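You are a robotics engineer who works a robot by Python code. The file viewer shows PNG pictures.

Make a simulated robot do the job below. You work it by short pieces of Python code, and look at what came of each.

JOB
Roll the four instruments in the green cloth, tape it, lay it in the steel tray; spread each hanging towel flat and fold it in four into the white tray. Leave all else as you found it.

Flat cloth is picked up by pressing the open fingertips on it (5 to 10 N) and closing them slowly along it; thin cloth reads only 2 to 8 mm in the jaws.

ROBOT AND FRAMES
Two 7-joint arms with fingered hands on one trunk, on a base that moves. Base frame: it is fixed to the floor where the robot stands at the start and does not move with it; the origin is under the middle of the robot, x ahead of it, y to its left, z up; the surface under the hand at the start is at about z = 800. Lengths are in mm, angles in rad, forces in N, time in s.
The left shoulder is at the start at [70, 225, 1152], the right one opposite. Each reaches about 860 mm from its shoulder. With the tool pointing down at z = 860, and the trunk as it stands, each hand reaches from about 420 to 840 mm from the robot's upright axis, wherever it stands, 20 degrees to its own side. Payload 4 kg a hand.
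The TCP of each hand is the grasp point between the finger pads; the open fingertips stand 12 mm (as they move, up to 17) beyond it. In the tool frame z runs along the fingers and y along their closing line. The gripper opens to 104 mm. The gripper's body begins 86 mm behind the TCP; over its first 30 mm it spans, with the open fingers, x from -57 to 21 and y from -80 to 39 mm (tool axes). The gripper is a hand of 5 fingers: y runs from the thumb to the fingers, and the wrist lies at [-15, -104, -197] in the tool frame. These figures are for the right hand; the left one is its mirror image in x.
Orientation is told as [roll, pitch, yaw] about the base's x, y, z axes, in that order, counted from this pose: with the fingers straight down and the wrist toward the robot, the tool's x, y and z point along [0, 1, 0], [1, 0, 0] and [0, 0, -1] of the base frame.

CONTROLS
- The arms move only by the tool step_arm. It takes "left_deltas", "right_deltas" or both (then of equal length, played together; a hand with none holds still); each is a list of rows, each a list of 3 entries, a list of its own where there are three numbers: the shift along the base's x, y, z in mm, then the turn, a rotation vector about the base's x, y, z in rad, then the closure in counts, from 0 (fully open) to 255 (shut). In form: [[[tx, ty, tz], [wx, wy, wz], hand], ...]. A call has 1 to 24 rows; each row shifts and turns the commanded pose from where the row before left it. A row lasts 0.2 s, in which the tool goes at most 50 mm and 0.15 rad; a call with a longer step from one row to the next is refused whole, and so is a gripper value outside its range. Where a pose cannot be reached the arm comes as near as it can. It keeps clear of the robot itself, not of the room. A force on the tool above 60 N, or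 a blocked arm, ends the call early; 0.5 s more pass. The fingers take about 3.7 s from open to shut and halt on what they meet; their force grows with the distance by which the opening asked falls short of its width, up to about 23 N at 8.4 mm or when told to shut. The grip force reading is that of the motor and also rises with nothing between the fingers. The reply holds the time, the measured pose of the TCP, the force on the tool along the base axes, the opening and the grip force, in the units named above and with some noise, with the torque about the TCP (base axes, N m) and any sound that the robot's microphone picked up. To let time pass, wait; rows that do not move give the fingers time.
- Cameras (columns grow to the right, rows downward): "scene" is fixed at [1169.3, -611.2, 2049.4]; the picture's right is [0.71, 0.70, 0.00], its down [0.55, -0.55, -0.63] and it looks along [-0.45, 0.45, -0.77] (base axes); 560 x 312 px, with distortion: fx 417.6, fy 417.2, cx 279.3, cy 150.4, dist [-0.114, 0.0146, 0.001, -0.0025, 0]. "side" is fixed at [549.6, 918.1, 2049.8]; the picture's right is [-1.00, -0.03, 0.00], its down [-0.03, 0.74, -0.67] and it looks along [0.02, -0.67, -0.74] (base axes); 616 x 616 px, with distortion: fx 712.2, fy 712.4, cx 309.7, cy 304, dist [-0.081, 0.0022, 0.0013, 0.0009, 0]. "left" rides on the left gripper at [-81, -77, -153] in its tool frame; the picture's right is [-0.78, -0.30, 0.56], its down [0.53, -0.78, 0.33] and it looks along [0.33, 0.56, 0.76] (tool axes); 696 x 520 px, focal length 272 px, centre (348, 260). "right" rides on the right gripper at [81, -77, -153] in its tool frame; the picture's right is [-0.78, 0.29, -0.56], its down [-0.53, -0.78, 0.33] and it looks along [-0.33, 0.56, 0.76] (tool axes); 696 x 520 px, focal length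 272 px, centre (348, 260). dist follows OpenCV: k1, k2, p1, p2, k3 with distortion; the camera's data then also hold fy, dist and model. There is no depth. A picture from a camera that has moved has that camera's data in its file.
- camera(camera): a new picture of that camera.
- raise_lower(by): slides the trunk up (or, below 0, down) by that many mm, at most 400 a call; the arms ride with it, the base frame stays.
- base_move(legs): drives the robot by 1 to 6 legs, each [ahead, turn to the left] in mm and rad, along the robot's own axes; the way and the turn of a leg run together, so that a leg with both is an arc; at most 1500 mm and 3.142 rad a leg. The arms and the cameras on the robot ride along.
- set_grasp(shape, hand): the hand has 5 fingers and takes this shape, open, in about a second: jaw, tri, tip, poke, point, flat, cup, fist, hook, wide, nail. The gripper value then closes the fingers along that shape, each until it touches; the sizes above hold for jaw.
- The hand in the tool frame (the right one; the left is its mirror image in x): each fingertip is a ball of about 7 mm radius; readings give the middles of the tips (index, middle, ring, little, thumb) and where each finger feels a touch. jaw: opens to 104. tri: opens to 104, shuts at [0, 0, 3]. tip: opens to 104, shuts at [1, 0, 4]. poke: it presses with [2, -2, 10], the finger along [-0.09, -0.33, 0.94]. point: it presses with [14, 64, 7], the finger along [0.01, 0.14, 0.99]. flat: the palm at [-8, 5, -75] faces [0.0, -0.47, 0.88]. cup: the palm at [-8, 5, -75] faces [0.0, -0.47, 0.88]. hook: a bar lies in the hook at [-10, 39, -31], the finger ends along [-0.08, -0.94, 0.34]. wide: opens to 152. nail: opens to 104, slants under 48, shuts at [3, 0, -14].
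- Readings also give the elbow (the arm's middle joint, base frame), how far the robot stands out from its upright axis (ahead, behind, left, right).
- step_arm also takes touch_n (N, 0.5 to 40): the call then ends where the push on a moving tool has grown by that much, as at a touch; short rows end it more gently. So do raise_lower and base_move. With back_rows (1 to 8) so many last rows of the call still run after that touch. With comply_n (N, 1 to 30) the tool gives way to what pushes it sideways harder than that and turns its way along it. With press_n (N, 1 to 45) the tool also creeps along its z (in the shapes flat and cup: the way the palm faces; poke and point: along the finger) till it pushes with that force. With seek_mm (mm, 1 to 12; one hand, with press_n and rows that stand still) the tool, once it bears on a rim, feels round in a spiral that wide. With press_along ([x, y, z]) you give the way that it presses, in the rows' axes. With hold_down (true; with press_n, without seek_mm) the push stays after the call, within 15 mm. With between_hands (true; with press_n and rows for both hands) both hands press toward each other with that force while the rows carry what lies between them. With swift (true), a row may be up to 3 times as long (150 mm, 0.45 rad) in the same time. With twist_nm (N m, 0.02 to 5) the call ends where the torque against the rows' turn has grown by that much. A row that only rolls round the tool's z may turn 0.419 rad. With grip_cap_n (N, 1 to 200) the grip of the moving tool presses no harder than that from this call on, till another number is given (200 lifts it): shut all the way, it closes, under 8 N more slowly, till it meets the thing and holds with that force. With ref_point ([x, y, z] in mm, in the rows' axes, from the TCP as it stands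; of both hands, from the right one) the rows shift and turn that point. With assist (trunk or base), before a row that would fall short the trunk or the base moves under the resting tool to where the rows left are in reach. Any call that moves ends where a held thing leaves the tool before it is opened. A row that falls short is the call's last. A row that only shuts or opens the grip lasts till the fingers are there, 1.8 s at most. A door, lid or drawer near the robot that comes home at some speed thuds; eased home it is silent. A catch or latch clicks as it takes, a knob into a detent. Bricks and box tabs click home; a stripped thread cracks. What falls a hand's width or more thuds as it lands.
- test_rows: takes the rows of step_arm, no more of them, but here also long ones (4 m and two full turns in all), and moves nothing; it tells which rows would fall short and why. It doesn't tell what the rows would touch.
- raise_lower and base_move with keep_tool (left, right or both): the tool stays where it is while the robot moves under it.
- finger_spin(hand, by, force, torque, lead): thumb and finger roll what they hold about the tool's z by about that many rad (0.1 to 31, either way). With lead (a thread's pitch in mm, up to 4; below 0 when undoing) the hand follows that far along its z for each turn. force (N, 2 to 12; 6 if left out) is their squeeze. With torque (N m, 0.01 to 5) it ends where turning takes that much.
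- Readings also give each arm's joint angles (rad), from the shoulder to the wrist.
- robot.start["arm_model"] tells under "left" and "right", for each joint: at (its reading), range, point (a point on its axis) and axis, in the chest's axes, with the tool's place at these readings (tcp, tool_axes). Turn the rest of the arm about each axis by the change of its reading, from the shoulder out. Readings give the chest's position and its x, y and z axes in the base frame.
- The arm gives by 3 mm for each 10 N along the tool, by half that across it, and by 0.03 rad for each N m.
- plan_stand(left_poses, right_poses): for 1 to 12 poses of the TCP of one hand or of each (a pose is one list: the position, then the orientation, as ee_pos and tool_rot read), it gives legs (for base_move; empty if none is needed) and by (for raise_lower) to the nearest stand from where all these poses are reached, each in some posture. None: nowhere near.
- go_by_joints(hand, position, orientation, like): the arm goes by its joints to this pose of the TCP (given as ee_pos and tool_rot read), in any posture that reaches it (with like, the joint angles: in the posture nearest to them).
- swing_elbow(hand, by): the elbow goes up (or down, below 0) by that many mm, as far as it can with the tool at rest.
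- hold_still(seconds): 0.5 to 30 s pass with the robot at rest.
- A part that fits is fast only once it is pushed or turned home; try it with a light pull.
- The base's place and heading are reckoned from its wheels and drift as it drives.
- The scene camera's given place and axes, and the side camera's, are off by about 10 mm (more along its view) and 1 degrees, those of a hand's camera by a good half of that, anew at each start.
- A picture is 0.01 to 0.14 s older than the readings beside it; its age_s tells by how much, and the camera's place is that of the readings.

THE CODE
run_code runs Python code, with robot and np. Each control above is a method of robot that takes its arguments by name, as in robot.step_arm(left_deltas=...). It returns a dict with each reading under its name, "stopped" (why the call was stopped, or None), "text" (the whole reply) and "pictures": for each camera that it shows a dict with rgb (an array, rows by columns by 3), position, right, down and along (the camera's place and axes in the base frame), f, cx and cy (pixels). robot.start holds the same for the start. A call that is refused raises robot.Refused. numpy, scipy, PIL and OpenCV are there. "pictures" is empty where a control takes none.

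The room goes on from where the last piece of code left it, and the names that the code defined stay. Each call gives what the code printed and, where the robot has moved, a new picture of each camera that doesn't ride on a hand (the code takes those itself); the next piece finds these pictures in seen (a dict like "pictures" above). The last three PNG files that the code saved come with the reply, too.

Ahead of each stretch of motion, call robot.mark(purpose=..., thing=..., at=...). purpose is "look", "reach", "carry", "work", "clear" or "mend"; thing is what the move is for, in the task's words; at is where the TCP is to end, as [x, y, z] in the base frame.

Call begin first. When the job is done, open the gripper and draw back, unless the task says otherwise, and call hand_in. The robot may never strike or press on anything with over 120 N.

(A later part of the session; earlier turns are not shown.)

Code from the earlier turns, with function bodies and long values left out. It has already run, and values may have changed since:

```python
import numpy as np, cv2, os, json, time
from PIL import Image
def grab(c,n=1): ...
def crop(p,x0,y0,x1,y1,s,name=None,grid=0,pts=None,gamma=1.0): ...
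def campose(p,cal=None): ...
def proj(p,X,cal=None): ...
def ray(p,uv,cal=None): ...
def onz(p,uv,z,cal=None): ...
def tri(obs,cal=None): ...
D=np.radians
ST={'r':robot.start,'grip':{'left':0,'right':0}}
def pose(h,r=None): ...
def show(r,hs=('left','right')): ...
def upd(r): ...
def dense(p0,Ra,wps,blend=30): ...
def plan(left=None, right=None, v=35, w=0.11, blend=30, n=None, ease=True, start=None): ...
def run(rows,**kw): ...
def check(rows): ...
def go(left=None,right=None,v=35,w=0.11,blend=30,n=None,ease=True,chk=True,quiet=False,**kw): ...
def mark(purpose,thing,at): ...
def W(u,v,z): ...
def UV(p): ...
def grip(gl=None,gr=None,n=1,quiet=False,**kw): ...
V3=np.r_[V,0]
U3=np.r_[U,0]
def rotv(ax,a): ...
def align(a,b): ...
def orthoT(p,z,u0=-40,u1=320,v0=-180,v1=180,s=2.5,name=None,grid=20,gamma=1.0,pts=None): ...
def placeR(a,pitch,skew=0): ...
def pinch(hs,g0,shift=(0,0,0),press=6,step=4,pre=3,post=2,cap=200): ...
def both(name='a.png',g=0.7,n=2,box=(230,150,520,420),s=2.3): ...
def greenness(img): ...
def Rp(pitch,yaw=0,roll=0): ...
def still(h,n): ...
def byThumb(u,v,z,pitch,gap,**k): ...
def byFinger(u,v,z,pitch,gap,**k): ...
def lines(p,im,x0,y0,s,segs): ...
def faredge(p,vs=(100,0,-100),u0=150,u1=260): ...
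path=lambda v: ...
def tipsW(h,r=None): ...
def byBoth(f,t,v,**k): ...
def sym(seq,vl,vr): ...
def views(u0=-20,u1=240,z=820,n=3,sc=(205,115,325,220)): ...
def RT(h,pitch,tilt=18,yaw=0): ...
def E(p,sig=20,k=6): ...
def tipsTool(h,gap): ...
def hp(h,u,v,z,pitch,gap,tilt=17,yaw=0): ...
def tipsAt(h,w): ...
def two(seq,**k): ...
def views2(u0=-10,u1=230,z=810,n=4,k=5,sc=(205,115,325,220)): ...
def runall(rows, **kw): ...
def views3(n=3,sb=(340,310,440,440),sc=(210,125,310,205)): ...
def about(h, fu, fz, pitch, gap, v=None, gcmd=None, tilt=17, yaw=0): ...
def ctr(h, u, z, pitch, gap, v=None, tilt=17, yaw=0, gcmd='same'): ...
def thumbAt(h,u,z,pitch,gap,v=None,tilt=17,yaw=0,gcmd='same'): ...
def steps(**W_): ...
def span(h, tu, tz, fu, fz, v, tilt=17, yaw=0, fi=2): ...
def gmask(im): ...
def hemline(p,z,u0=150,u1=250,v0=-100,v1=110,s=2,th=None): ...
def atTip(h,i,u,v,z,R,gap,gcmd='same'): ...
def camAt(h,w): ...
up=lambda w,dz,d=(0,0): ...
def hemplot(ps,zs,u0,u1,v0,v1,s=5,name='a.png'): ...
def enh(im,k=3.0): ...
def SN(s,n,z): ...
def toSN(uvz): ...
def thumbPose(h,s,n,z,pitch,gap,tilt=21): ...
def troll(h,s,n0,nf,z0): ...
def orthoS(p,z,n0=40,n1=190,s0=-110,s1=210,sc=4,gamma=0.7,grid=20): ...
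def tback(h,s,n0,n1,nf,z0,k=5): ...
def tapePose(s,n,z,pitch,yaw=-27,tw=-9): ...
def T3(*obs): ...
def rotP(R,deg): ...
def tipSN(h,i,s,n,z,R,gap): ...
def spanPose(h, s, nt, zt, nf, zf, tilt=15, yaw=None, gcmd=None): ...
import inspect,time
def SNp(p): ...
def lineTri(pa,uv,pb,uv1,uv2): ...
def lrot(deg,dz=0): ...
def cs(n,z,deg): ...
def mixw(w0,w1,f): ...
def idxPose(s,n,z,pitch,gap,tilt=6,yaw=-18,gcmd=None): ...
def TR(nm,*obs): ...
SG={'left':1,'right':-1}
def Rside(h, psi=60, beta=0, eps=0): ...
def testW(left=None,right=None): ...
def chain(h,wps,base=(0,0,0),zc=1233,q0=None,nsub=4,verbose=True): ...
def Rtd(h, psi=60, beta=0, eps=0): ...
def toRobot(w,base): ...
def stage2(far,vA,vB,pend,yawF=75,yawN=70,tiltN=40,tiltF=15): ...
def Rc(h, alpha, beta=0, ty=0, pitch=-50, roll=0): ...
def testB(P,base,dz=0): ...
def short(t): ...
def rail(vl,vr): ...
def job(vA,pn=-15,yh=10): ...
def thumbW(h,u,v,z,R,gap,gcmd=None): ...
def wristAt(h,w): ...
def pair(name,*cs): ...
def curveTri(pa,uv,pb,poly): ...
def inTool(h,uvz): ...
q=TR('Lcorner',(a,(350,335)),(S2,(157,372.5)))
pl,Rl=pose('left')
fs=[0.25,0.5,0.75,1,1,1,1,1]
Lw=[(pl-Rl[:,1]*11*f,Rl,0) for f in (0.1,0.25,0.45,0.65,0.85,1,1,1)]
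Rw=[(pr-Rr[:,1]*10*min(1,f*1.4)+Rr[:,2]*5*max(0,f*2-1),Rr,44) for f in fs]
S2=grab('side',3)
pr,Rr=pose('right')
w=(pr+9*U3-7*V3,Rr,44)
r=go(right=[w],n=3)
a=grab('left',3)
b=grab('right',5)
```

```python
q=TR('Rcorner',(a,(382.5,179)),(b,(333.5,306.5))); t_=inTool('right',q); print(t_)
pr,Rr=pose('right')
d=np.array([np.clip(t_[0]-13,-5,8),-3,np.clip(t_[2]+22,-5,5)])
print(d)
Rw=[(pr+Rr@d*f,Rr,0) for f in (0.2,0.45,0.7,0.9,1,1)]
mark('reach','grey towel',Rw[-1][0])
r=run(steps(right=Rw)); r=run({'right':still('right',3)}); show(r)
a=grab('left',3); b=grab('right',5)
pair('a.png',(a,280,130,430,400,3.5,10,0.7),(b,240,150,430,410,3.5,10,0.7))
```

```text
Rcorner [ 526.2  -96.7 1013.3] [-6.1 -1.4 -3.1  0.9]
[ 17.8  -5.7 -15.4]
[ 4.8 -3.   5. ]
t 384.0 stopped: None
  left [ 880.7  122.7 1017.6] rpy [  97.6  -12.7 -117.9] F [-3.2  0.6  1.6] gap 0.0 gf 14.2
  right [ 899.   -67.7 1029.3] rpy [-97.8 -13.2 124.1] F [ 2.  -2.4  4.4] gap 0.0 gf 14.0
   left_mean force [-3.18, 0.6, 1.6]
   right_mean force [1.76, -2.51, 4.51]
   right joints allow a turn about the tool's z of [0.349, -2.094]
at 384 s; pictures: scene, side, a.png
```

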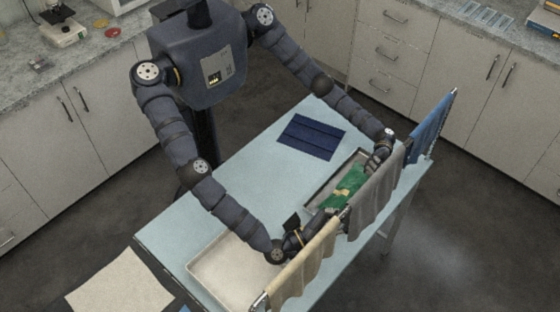

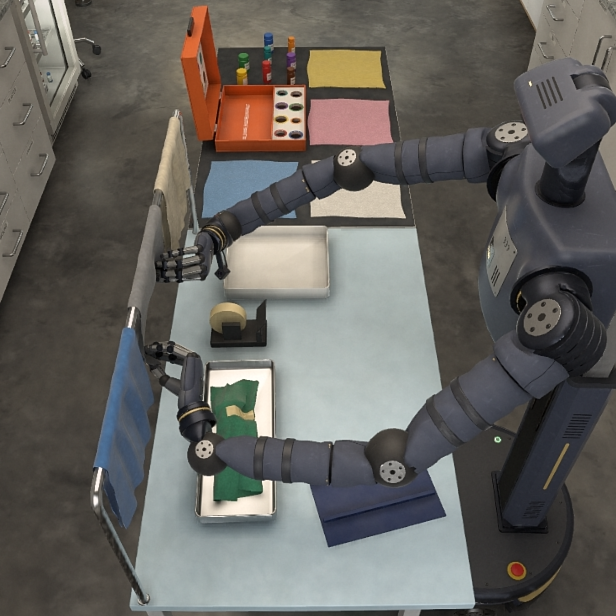

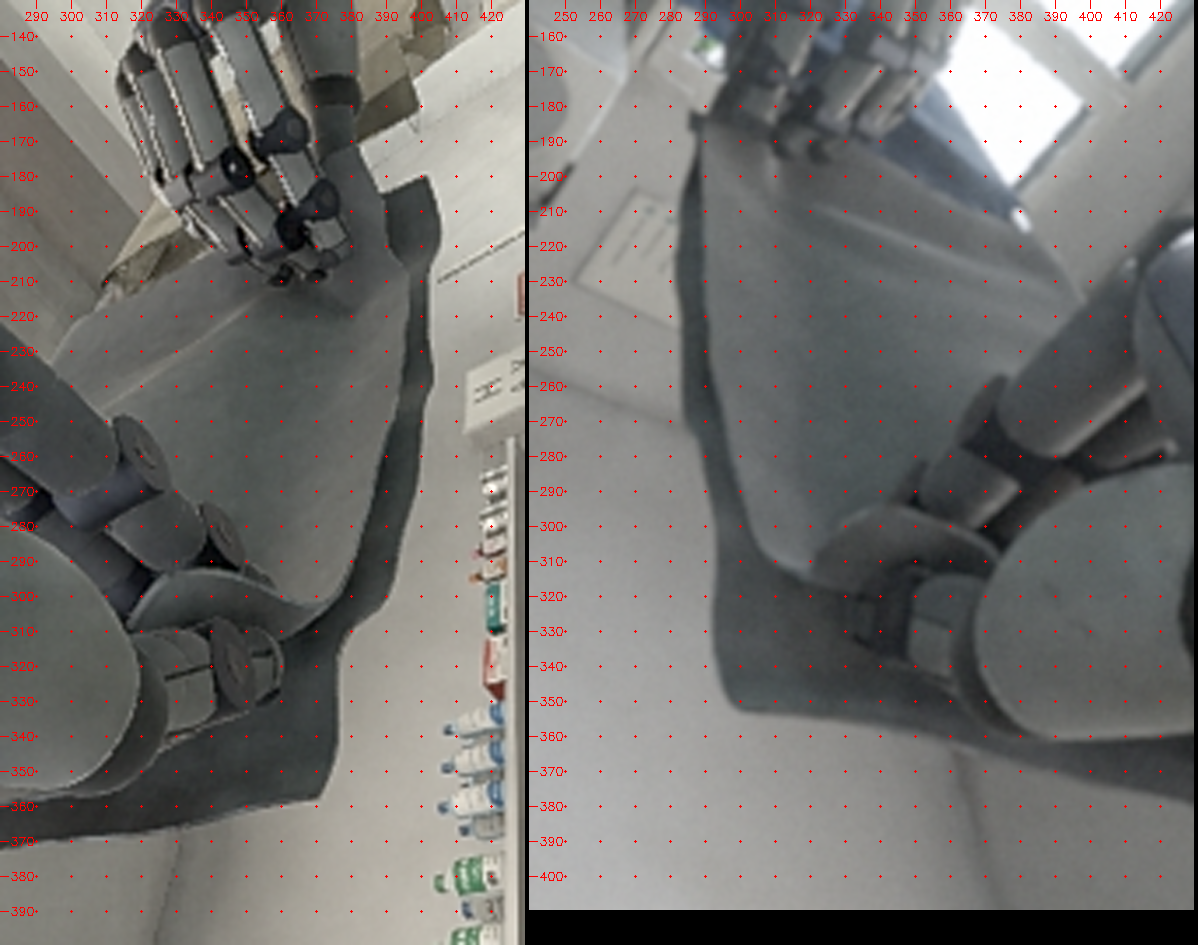

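```python
def baseNow():
    r=ST['r']; c=r['chest position']; ax=r['chest axes'][0]; return (c[0],c[1],np.degrees(np.arctan2(ax[1],ax[0])))
def fromRobot(w,base):
    Q=rotv([0,0,1],D(base[2])); return (Q@w[0]+np.array([base[0],base[1],0.]),Q@w[1])+tuple(w[2:])
def testB(P,base,dz=0):
    bn=baseNow()
    T={h:[fromRobot(toRobot((w[0]-np.array([0,0,dz]),)+tuple(w[1:]),base),bn) for w in P[h]] for h in P}
    t=testW(**T); return '\n'.join(l[:230] for l in t.split('\n') if 'fingertips' not in l)
def job2(vA,pn=-15,yh=10):
    P=job(vA,pn,yh)
    P['right'][0]=(W(315,-195,1165),Rc('right',45,10)); P['left'][0]=(W(315,-5,1165),Rc('left',55,10))
    P['right'][1]=(W(140,-195,1000),Rc('right',50,5)); P['left'][1]=(W(140,-5,1000),Rc('left',55,5))
    return P
print(baseNow())
for vA in (60,110):
  for hd in (-8,-12,-16):
    print(vA,hd,[short(testB(job2(vA),(x,0,hd))) for x in (-110,-85,-60,-35)])
```

```text
(140.2, -0.6, np.float64(0.07448447140744036))
60 -8 ['r:row 1, 2, 3, 4, 5  93.0', 'r:row 1, 2, 3, 4, 5  85.0', 'r:row 1, 2, 3, 4, 5, 7, 8  80.0', 'r:row 1, 2, 3, 4, 5, 7, 8  78.0']
60 -12 ['r:row 1, 2, 3, 4, 5, 6  100.0', 'r:row 1, 2, 3, 4, 5  91.0', 'r:row 1, 2, 3, 4, 5, 7  85.0', 'r:row 1, 2, 3, 4, 5, 7, 8  82.0']
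60 -16 ['r:row 1, 2, 3, 4, 5, 6  120.0', 'r:row 1, 2, 3, 4, 5  109.0', 'r:row 1, 2, 3, 4, 5  101.0', 'r:row 1, 2, 3, 4, 5, 7, 8  94.0']
110 -8 ['r:row 1, 2, 3, 4, 5  93.0', 'r:row 1, 2, 3, 4, 5  85.0', 'r:row 1, 2, 3, 4, 5, 7  80.0', 'r:row 1, 2, 3, 4, 5, 7, 8  78.0']
110 -12 ['r:row 1, 2, 3, 4, 5  100.0', 'r:row 1, 2, 3, 4, 5  91.0', 'r:row 1, 2, 3, 4, 5  85.0', 'r:row 1, 2, 3, 4, 5, 7, 8  82.0']
110 -16 ['r:row 1, 2, 3, 4, 5, 6  120.0', 'r:row 1, 2, 3, 4, 5  109.0', 'r:row 1, 2, 3, 4, 5  101.0', 'r:row 1, 2, 3, 4, 5, 7  94.0']
at 384 s; pictures: scene, side
```

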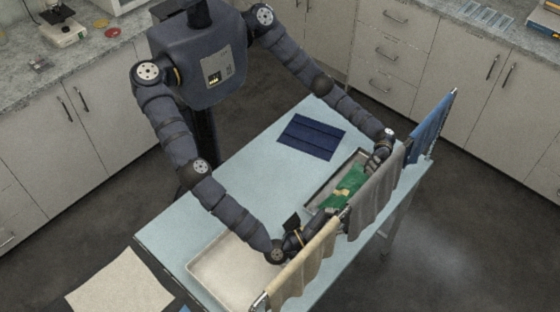

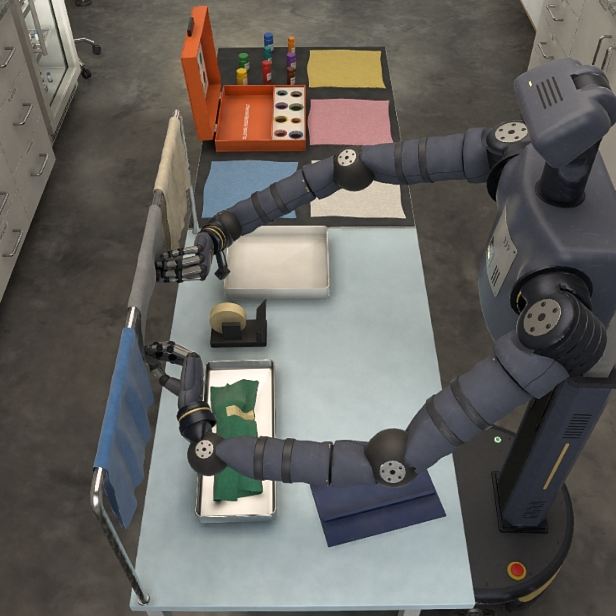

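```python
print(ST['r']['right_joint angles'],ST['r']['left_joint angles'],ST['r']['right_elbow'],ST['r']['left_elbow'])
print(testB(job2(110),(-85,0,-12)))
vm=(UV(pose('left')[0])[1]+UV(pose('right')[0])[1])/2; print(UV(pose('left')[0]),UV(pose('right')[0]))
up_={h:[(W(450,vm+SG[h]*95,1080),Rtd(h,55,35,20)),(W(420,vm+SG[h]*95,1180),Rtd(h,50,65,25)),(W(415,vm+SG[h]*95,1290),Rtd(h,45,85,30))] for h in SG}
print(testW(**up_))
chain('right',[pose('right')]+up_['right'],base=baseNow());
```

```text
[1.262, 0.293, -1.909, 0.518, -2.4, -1.196, 2.608] [0.777, 0.312, -0.431, 0.822, -0.745, 1.059, -0.11] [514.0, -303.0, 1130.0] [444.0, 318.0, 1021.0]
right hand would fall short: row 1, 2, 3, 4, 5 (row 1: joint 3, 7 at its end (1 is at the shoulder); short by 91.0 mm and 1.03 rad; another posture of the arm reaches the last pose; with assist the robot looks for a place from whi
[ 533.8  103.4 1017.6] [ 541.8  -87.7 1029.3]
right hand would fall short: row 2, 3 (row 2: joint 3, 7 at its end (1 is at the shoulder); short by 61.0 mm and 0.297 rad; another posture of the arm reaches the last pose; with assist the robot looks for a place from which the rows are in reach)
left fingertips at the last pose, as now bent (base frame): [[761.0, 110.0, 1290.0], [774.0, 119.0, 1289.0], [785.0, 131.0, 1293.0], [793.0, 145.0, 1303.0], [762.0, 120.0, 1281.0]]
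right fingertips at the last pose, as now bent (base frame): [[773.0, -69.0, 1289.0], [784.0, -77.0, 1288.0], [798.0, -86.0, 1292.0], [806.0, -101.0, 1303.0], [774.0, -78.0, 1282.0]]
r 0 [ 1.3  0.3 -1.9  0.5 -2.4 -1.2  2.6] err 0 0 elbow [ 374. -302. 1129.] wrist [ 650. -261.  994.]
r 1 [ 1.6  0.7 -2.1  1.4 -2.2 -0.7  3. ] err 0 0 elbow [ 332. -426. 1231.] wrist [ 563. -270. 1094.]
r 2 [ 2.1  0.8 -2.4  1.8 -1.6 -0.5  3. ] err 14 11 elbow [ 297. -439. 1344.] wrist [ 500. -246. 1210.]
r 3 [ 1.6  0.8 -1.2  1.5 -0.8  0.6  2.4] err 0 0 elbow [ 312. -450. 1244.] wrist [ 543. -271. 1347.]
at 384 s; pictures: scene, side
```

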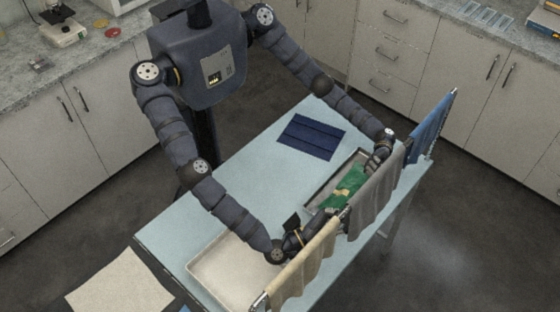

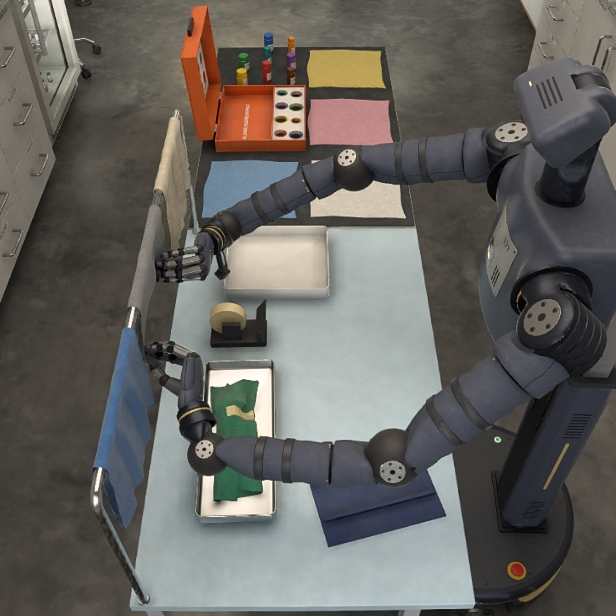

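```python
bn=baseNow(); BT=(-85,0,-12)
def later(P,base): return {h:[fromRobot(toRobot(w,base),bn) for w in P[h]] for h in P}
res=[]
J=job2(110)
for (p1,b1,e1),(p2,b2,e2),(al,pt) in [((80,10,20),(85,45,35),(35,-50)),((80,10,20),(75,55,45),(35,-50)),((75,15,25),(70,55,45),(40,-50)),((70,20,25),(60,60,45),(35,-55)),((90,5,20),(95,35,30),(45,-35)),((90,5,20),(90,40,35),(40,-40)),((85,15,25),(80,50,40),(45,-40)),((70,20,30),(55,60,55),(30,-55))]:
    h='right'; v=vm-95
    up_=[(W(455,v,1075),Rtd(h,p1,b1,e1)),(W(420,v,1170),Rtd(h,p2,b2,e2)),(W(415,v,1290),Rc(h,al,0,0,pt))]
    t=testW(right=up_+later(J,BT)['right'])
    print((p1,b1,e1),(p2,b2,e2),(al,pt),short(t))
h='left'; v=vm+95
up_=[(W(455,v,1075),Rtd(h,65,25,22)),(W(420,v,1170),Rtd(h,55,60,35)),(W(415,v,1290),Rc(h,45,0,0,-45))]
print(short(testW(left=up_+later(J,BT)['left'])))
```

```text
(80, 10, 20) (85, 45, 35) (35, -50) OK
(80, 10, 20) (75, 55, 45) (35, -50) OK
(75, 15, 25) (70, 55, 45) (40, -50) OK
(70, 20, 25) (60, 60, 45) (35, -55) OK
(90, 5, 20) (95, 35, 30) (45, -35) OK
(90, 5, 20) (90, 40, 35) (40, -40) OK
(85, 15, 25) (80, 50, 40) (45, -40) OK
(70, 20, 30) (55, 60, 55) (30, -55) OK
OK
at 384 s; pictures: scene, side
```

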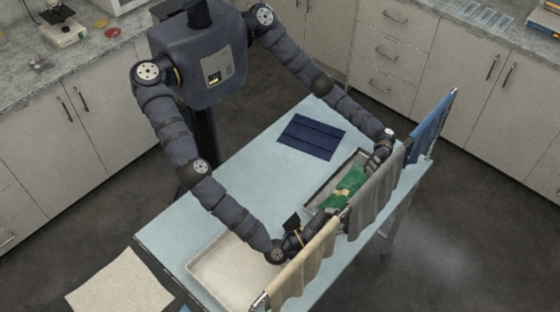

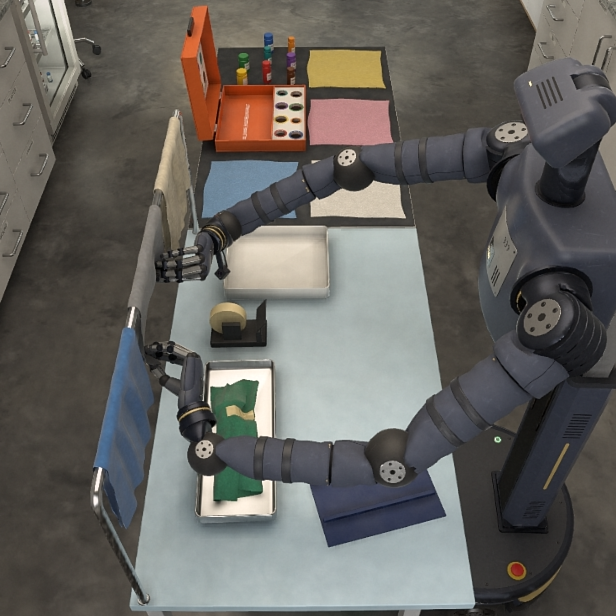

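```python
Rw=[(W(455,vm-94,1078),Rtd('right',80,10,20)),(W(420,vm-93,1172),Rtd('right',80,50,40)),(W(415,vm-93,1290),Rc('right',42,0,0,-45))]
Lw=[(W(455,vm+94,1072),Rtd('left',65,20,20)),(W(420,vm+93,1170),Rtd('left',62,55,35)),(W(415,vm+93,1290),Rc('left',45,0,0,-45))]
rows,ps=plan(left=Lw,right=Rw,v=30,w=0.11,blend=40)
t=check(rows); print(len(rows['left']),t[:200])
print([camAt('right',w).round(0).tolist() for w in ps['right'][::3]])
assert 'every row' in t
mark('carry','grey towel',Rw[-1][0])
r=runall(rows); show(r); print(r['left_joint angles'],r['right_joint angles'])
a=grab('left',2); b=grab('right',3)
Image.fromarray(np.hstack([crop(a,0,0,696,520,1,None,0,gamma=0.8),crop(b,0,0,696,520,1,None,0,gamma=0.8)])).save('a.png')
```

```text
18 every row is in reach
left fingertips at the last pose, as now bent (base frame): [[763.0, 108.0, 1290.0], [772.0, 119.0, 1288.0], [781.0, 135.0, 1290.0], [785.0, 151.0, 1300.0], [760.0, 117.0, 1281.0
[[448.0, -205.0, 913.0], [357.0, -177.0, 958.0], [285.0, -145.0, 1026.0], [252.0, -126.0, 1105.0], [237.0, -112.0, 1191.0], [236.0, -122.0, 1281.0], [240.0, -134.0, 1344.0]]
t 388.6 stopped: None
  left [ 762.   114.3 1290.4] rpy [  0.3 -44.9 -41.9] F [-0.5  0.8 -0.8] gap 0.0 gf 14.1
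  right [ 773.2  -72.3 1290.1] rpy [ -0.3 -44.9  45.5] F [ 0.8 -0.5 -0.2] gap 0.0 gf 14.5
   left joints allow a turn about the tool's z of [6.283, -3.316]
   right joints allow a turn about the tool's z of [2.967, -6.283]
[2.393, 0.853, -2.279, 1.827, 0.319, -0.023, 1.733] [2.295, 0.764, -2.183, 1.752, 0.733, -0.003, 1.318]
at 389 s; pictures: scene, side, a.png
```

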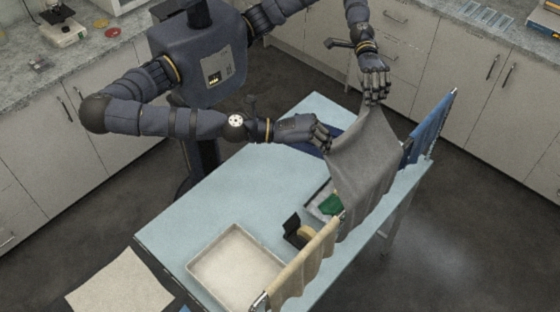

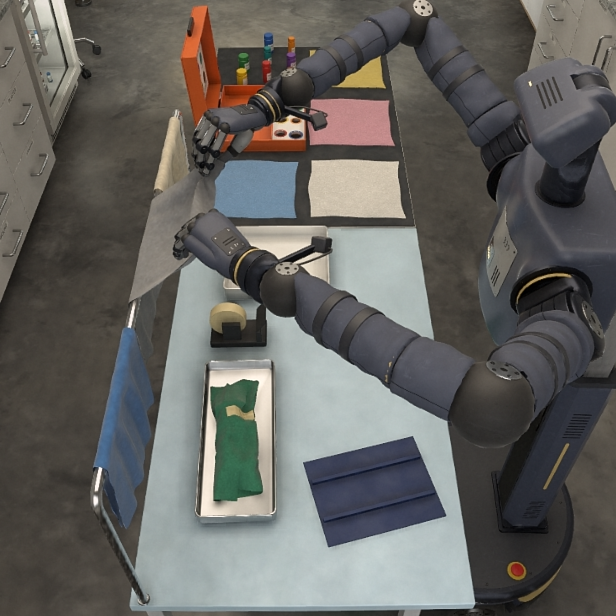

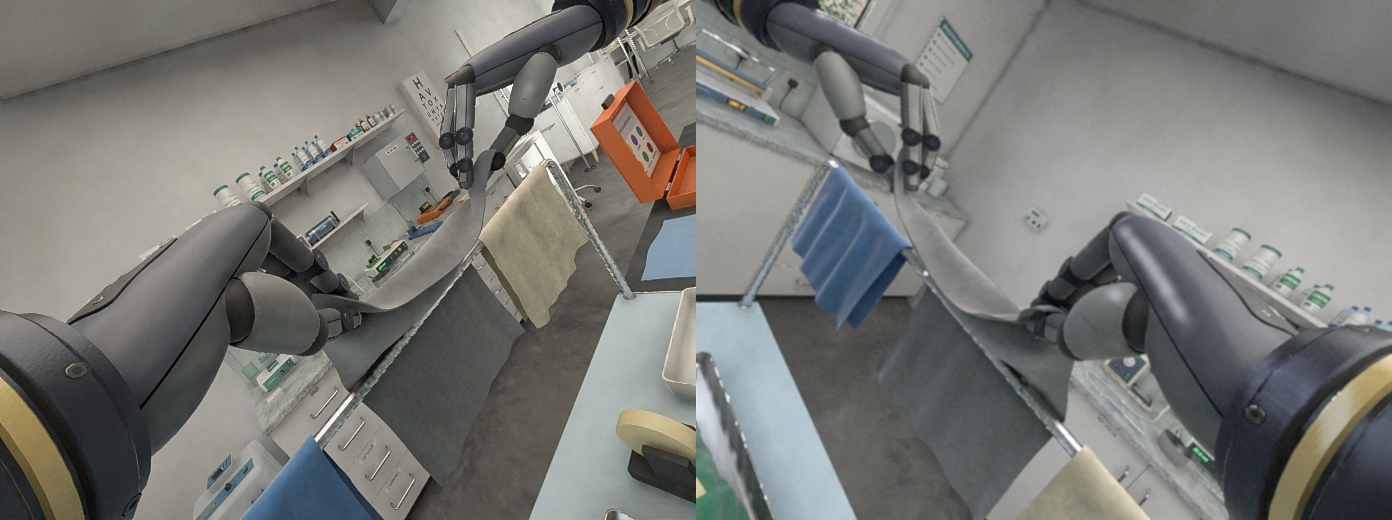

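```python
mark('carry','grey towel',[530,-190,1290])
r=upd(robot.base_move(legs=[[-225,0],[0,D(-12)]])); show(r); print(baseNow())
print(UV(pose('left')[0]),UV(pose('right')[0]))
a=grab('left',2); b=grab('right',3)
Image.fromarray(np.hstack([crop(a,0,0,696,520,1,None,0,gamma=0.8),crop(b,0,0,696,520,1,None,0,gamma=0.8)])).save('a.png')
```

```text
t 392.4 stopped: None
  left [ 546.9  -17.3 1290. ] rpy [  0.3 -44.9 -53.8] F [-1.6  3.2 -0.3] gap 0.0 gf 13.8
  right [ 518.5 -202.  1290.2] rpy [ -0.4 -44.9  33.7] F [ 0.3 -0.1  2.7] gap 0.0 gf 14.2
(-85.2, -1.1, np.float64(-11.847050625875488))
[ 192.9  -18.3 1290. ] [ 154.6 -201.2 1290.2]
at 395 s; pictures: scene, side, a.png
```

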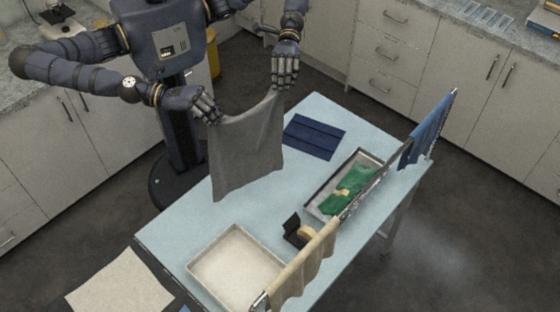

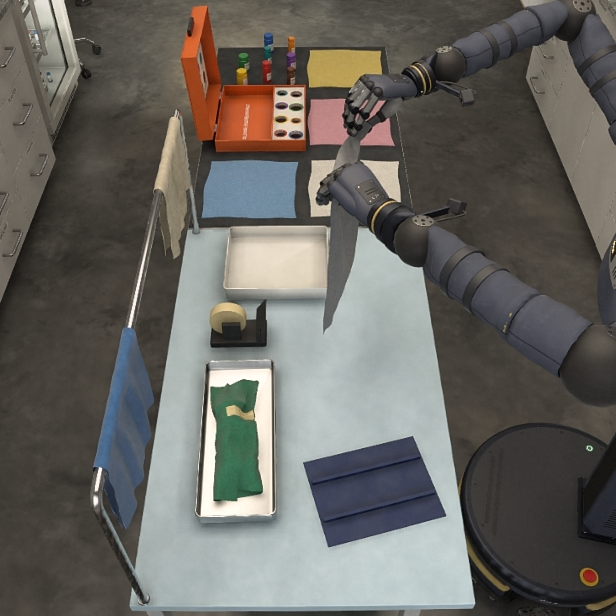

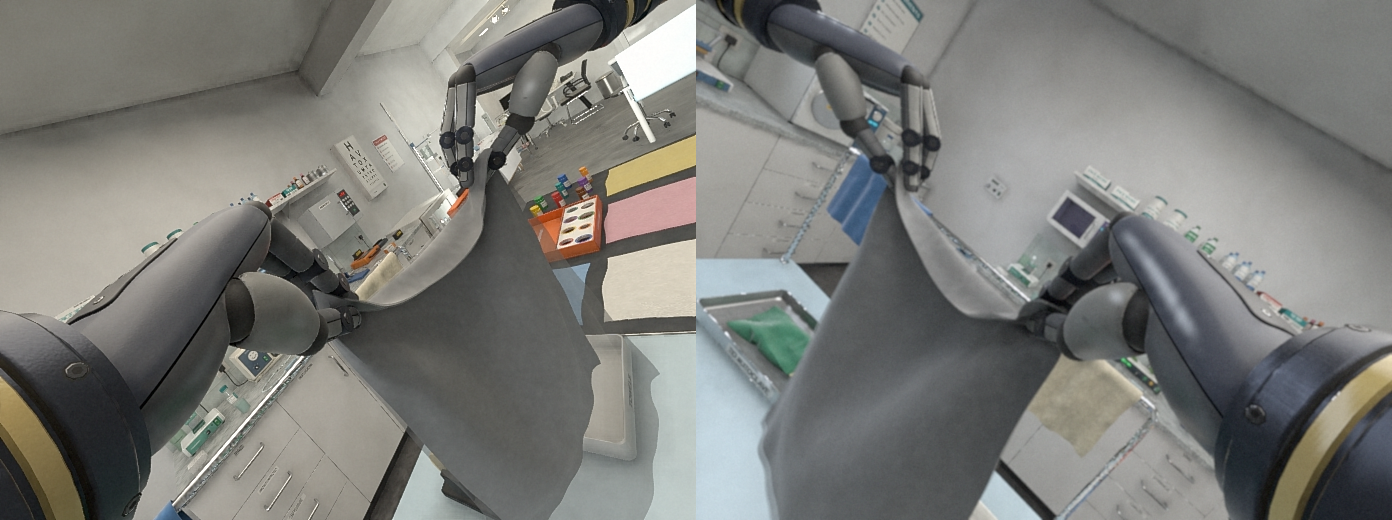

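```python
S2=grab('side',4); C2=grab('scene',6); a=grab('left',3); b=grab('right',4)
pair('a.png',(C2,195,75,305,215,6,10,0.7),(S2,300,120,380,345,4,10,0.7))
pair('b.png',(a,300,130,540,370,3,20,0.7),(b,155,130,395,370,3,20,0.7))
```

```text
at 396 s; pictures: a.png, b.png
```

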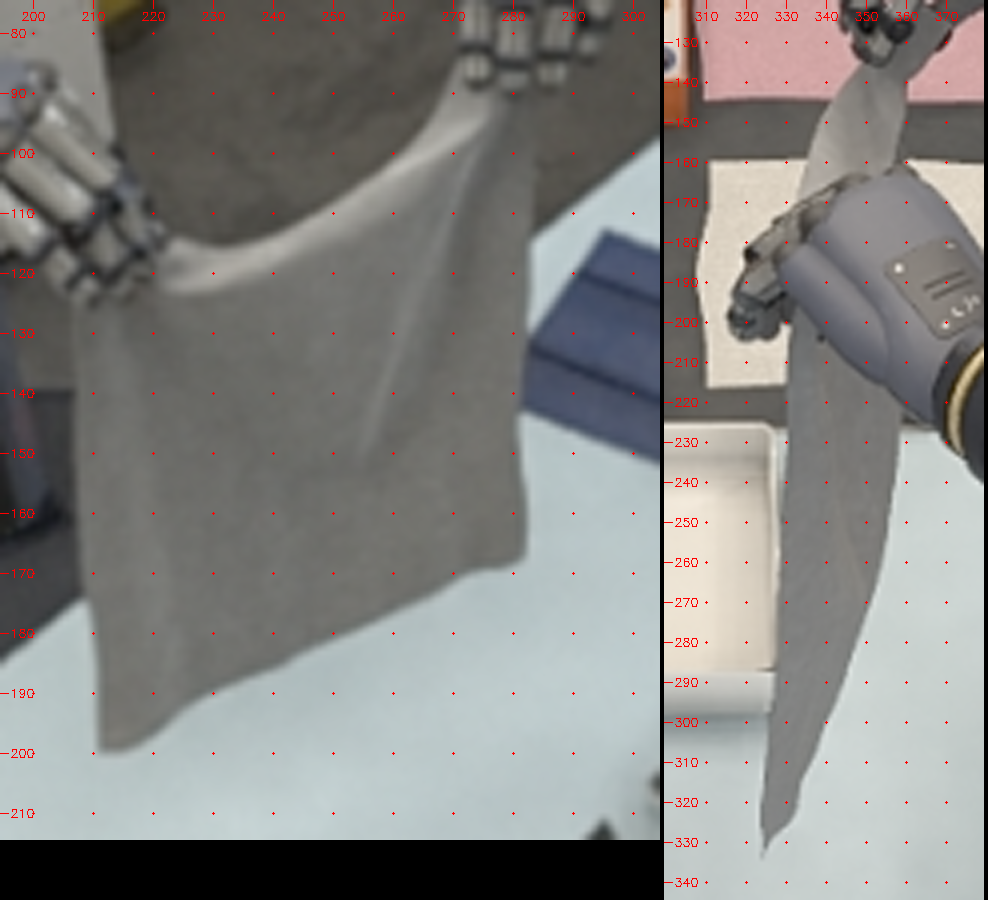

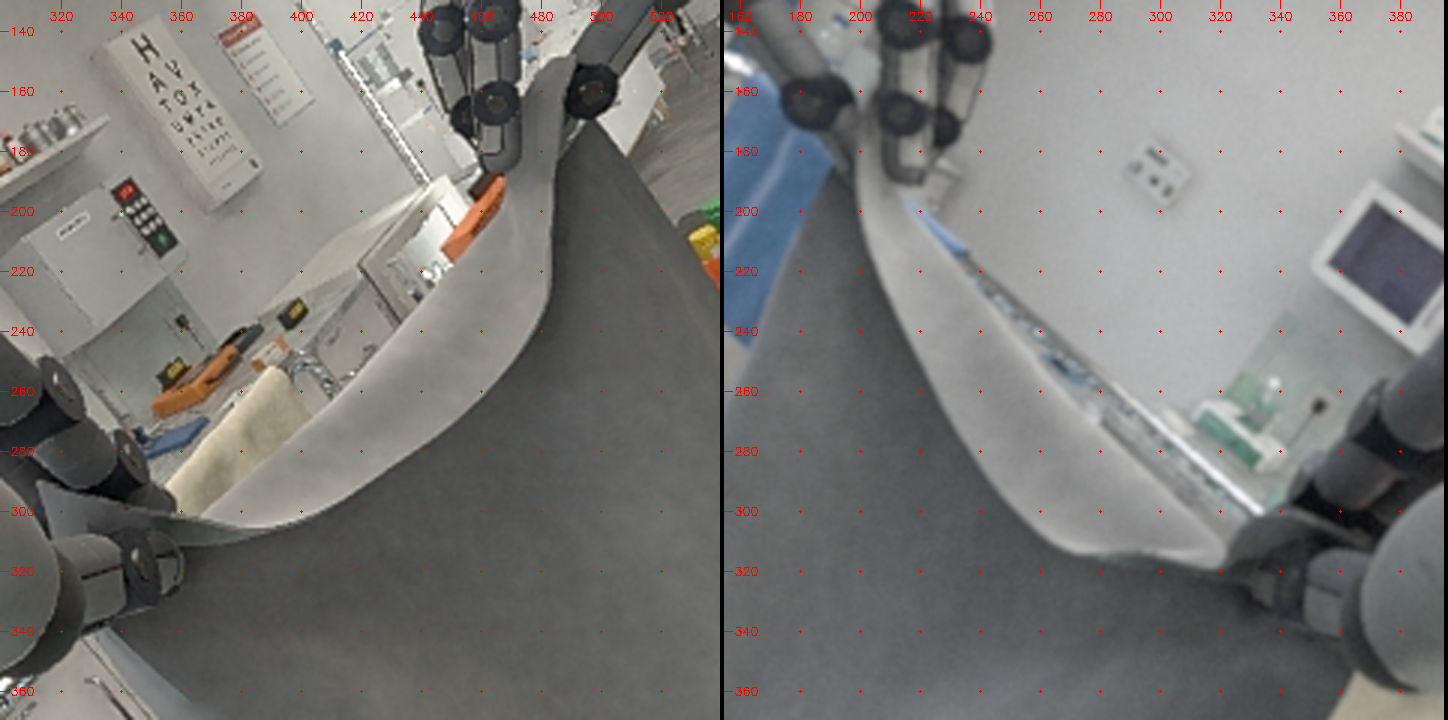

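```python
TR('BL',(S2,(324,333.5)),(C2,(282,168)))
for z in (915,925,935): print('BR',z,UV(onz(C2,(211,199.5),z)),proj(S2,onz(C2,(211,199.5),z)))
hemb=[(200,165),(199,190),(202,215),(212,240),(226,268),(242,293),(258,308),(275,314),(300,317),(320,318),(324,309),(338,301),(355,304)]
pts=[]
for uv in [(360,310),(385,310),(410,300),(430,285),(450,272),(470,252),(482,228),(484,200),(487,170)]:
    q,e=curveTri(a,uv,b,hemb); pts.append(q); print(uv,q,e)
pts=np.array(pts); print(np.linalg.norm(np.diff(pts,axis=0),axis=1).sum(), np.linalg.norm(pts[0]-pts[-1]))
print(tipsW('left').round(0).tolist(),tipsW('right').round(0).tolist())
```

```text
BL [214.  -14.6 935.3] [-0.1  0.1 -0.2 -0.1]
BR 915 [[ 119.1 -252.8  915. ]] [[363.2 258.1]]
BR 925 [[ 124.9 -256.3  925. ]] [[360.8 253.8]]
BR 935 [[ 130.7 -259.8  935. ]] [[358.4 249.6]]
(360, 310) [ 392.7 -155.  1197.5] 0.0
(385, 310) [ 329.3 -147.9 1193.2] 0.1
(410, 300) [ 180.3  -62.2 1255.2] 0.1
(430, 285) [ 224.6 -139.3 1219.6] 0.1
(450, 272) [ 186.6 -130.6 1232.9] 0.1
(470, 252) [ 156.1 -128.3 1247.4] 2.5
(482, 228) [ 133.8 -124.3 1265.3] 0.1
(484, 200) [ 111.  -101.9 1291.2] 0.2
(487, 170) [ 134.9 -191.  1290.3] 0.0
579.7573527097877 276.3488375224328
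[[193.0, -25.0, 1290.0], [204.0, -15.0, 1288.0], [216.0, -2.0, 1290.0], [225.0, 11.0, 1300.0], [191.0, -16.0, 1282.0]] [[159.0, -197.0, 1289.0], [163.0, -209.0, 1286.0], [170.0, -225.0, 1289.0], [169.0, -242.0, 1300.0], [152.0, -203.0, 1283.0]]
at 396 s; pictures: none, as the robot has not moved
```

```python
tp=[W(*q) for h in SG for q in tipsW(h)]
i1=crop(C2,190,60,305,140,7,None,10,pts=[proj(C2,q)[0] for q in tp],gamma=0.6); i2=crop(S2,305,90,390,220,4.3,None,10,pts=[proj(S2,q)[0] for q in tp],gamma=0.6)
H=max(len(i1),len(i2)); Image.fromarray(np.hstack([np.pad(i,((0,H-len(i)),(0,4),(0,0))) for i in (i1,i2)])).save('a.png')
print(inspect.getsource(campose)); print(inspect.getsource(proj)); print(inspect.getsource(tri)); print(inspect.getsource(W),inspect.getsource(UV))
KP={'postR':W(541,-472,803),'beigeTL':W(533.5,-174.3,1184.7),'beigeTR':W(532.4,-424.9,1184.4),'blueTR':W(533.7,174,1183),'blueTL':W(532,426,1185),'trayFL':W(445,-452,837),'trayNR':W(195,-452,837),'trayFLl':W(445,-233,837)}
pair('b.png',(a,300,130,696,520,1.8,20,0.7),(b,0,130,396,520,1.8,20,0.7))
im1=crop(a,300,130,696,520,1.8,None,0,pts=[proj(a,q)[0] for q in KP.values()],gamma=0.7); im2=crop(b,0,130,500,520,1.8,None,0,pts=[proj(b,q)[0] for q in KP.values()],gamma=0.7)
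Image.fromarray(np.hstack([im1,im2])).save('b.png')
```

```text
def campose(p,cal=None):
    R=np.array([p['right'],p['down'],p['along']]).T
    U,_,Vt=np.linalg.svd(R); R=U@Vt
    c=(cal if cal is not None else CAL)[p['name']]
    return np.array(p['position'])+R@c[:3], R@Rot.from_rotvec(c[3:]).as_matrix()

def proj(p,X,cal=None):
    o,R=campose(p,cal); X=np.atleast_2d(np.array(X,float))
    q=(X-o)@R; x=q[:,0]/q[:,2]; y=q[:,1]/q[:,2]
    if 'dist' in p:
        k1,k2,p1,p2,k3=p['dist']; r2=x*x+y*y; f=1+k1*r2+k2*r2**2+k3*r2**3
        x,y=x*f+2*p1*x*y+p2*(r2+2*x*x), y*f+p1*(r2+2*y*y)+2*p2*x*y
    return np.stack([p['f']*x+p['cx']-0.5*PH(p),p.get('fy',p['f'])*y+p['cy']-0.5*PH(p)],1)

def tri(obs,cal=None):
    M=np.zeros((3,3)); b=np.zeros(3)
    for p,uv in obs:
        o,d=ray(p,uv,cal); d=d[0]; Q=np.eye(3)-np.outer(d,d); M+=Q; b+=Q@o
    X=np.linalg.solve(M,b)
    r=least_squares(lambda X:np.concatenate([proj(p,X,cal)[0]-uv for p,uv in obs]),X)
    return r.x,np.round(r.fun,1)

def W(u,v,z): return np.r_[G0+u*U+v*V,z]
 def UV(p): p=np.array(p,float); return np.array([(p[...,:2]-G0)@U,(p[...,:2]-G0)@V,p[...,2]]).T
at 396 s; pictures: a.png, b.png
```

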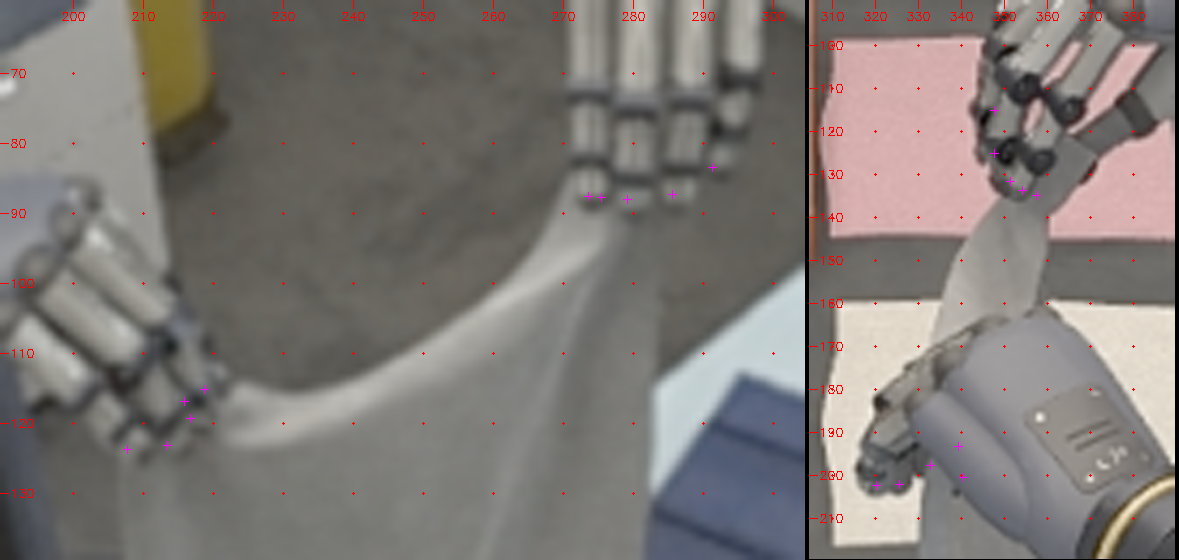

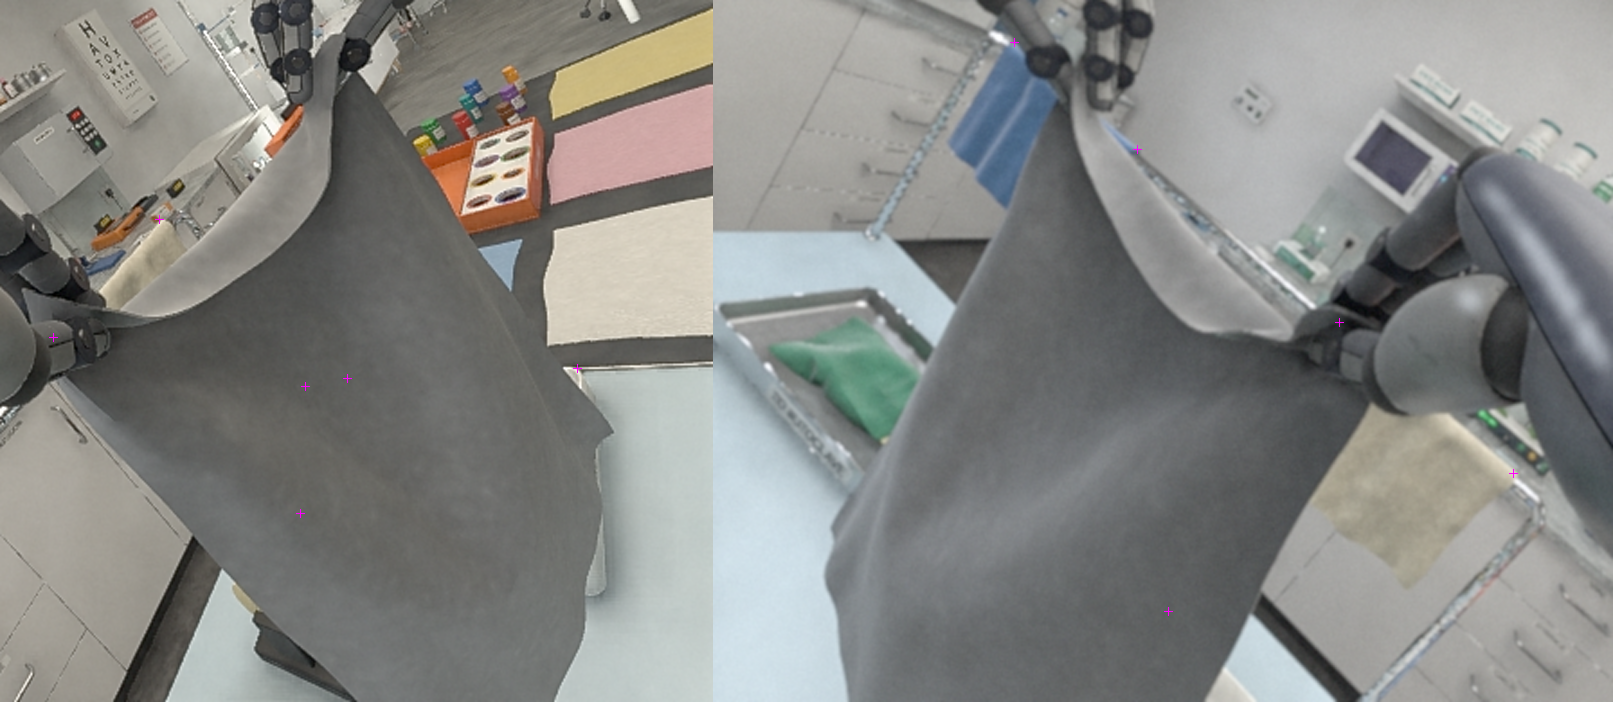

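```python
S2=grab('side',4); C2=grab('scene',6); a=grab('left',3); b=grab('right',4)
pair('a.png',(C2,195,140,305,215,6,10,0.7),(S2,300,220,380,345,4,10,0.7))
pair('b.png',(a,560,300,696,520,3,20,0.7),(b,20,330,200,520,3,20,0.7))
print(ST['r']['time_s'])
```

```text
392.4
at 396 s; pictures: a.png, b.png
```

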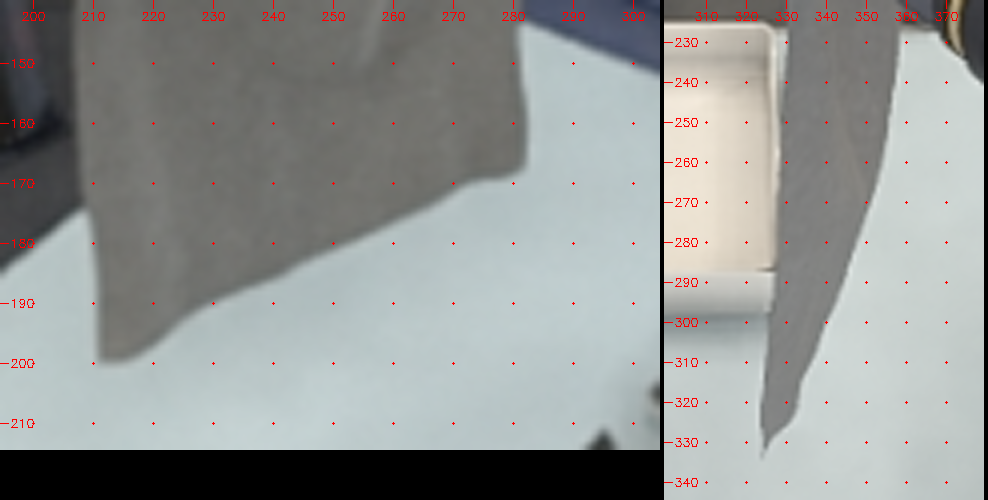

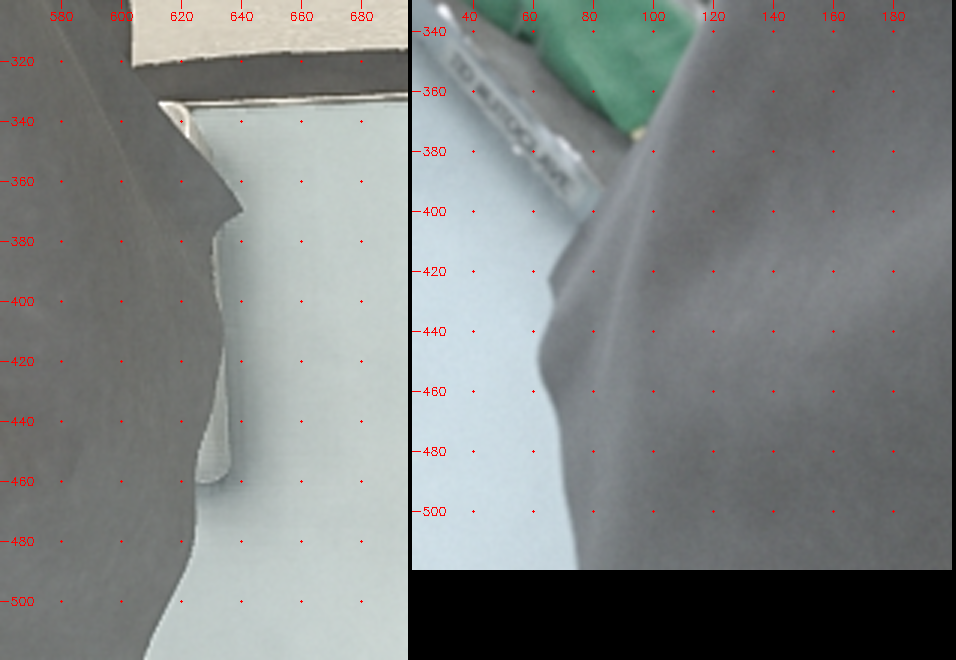

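```python
BL=TR('BL',(S2,(324,333.5)),(C2,(282,168)),(b,(65,423)))
BR=TR('BR',(C2,(211,199.5)),(a,(640.5,369.5)))
print(np.linalg.norm(BL-BR),(BL+BR)/2)
```

```text
BL [212.9 -14.5 934.2] [ 0.4  0.5 -0.4 -0.1  0.3 -0. ]
BR [ 139.2 -267.3  953.5] [-0.7 -0.2 -0.2  0.2]
264.0158863792403 [ 176.  -140.9  943.9]
at 396 s; pictures: none, as the robot has not moved
```

```python
Lw=[(W(300,2,1198),Rc('left',50,8))]; Rw=[(W(314,-192,1184),Rc('right',45,8))]
rows,ps=plan(left=Lw,right=Rw,v=25,w=0.1); t=check(rows); print(len(rows['left']),t[:200]); assert 'every row' in t
mark('carry','grey towel',Rw[-1][0])
r=runall(rows); show(r)
time.sleep(1.5)
S2=grab('side',4); C2=grab('scene',6); a=grab('left',3); b=grab('right',4)
pair('a.png',(C2,225,120,345,250,6,10,0.7),(S2,240,200,320,410,4,10,0.7))
pair('b.png',(a,520,280,696,520,3,20,0.7),(b,0,280,200,520,3,20,0.7))
```

```text
9 every row is in reach
left fingertips at the last pose, as now bent (base frame): [[653.0, 2.0, 1199.0], [663.0, 13.0, 1195.0], [673.0, 28.0, 1195.0], [679.0, 44.0, 1204.0], [650.0, 10.0, 1190.0]]
rig
t 398.4 stopped: None
  left [ 652.5    8.1 1198.1] rpy [ -8.7 -44.6 -40.4] F [ 0.   2.  -0.4] gap 0.0 gf 13.7
  right [ 676.8 -184.4 1183.8] rpy [  7.8 -44.1  42.2] F [2.8 0.  1.3] gap 0.0 gf 14.0
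   left joints allow a turn about the tool's z of [1.745, -3.316]
   right joints allow a turn about the tool's z of [0.873, 0.0]
at 400 s; pictures: scene, side, a.png, b.png
```

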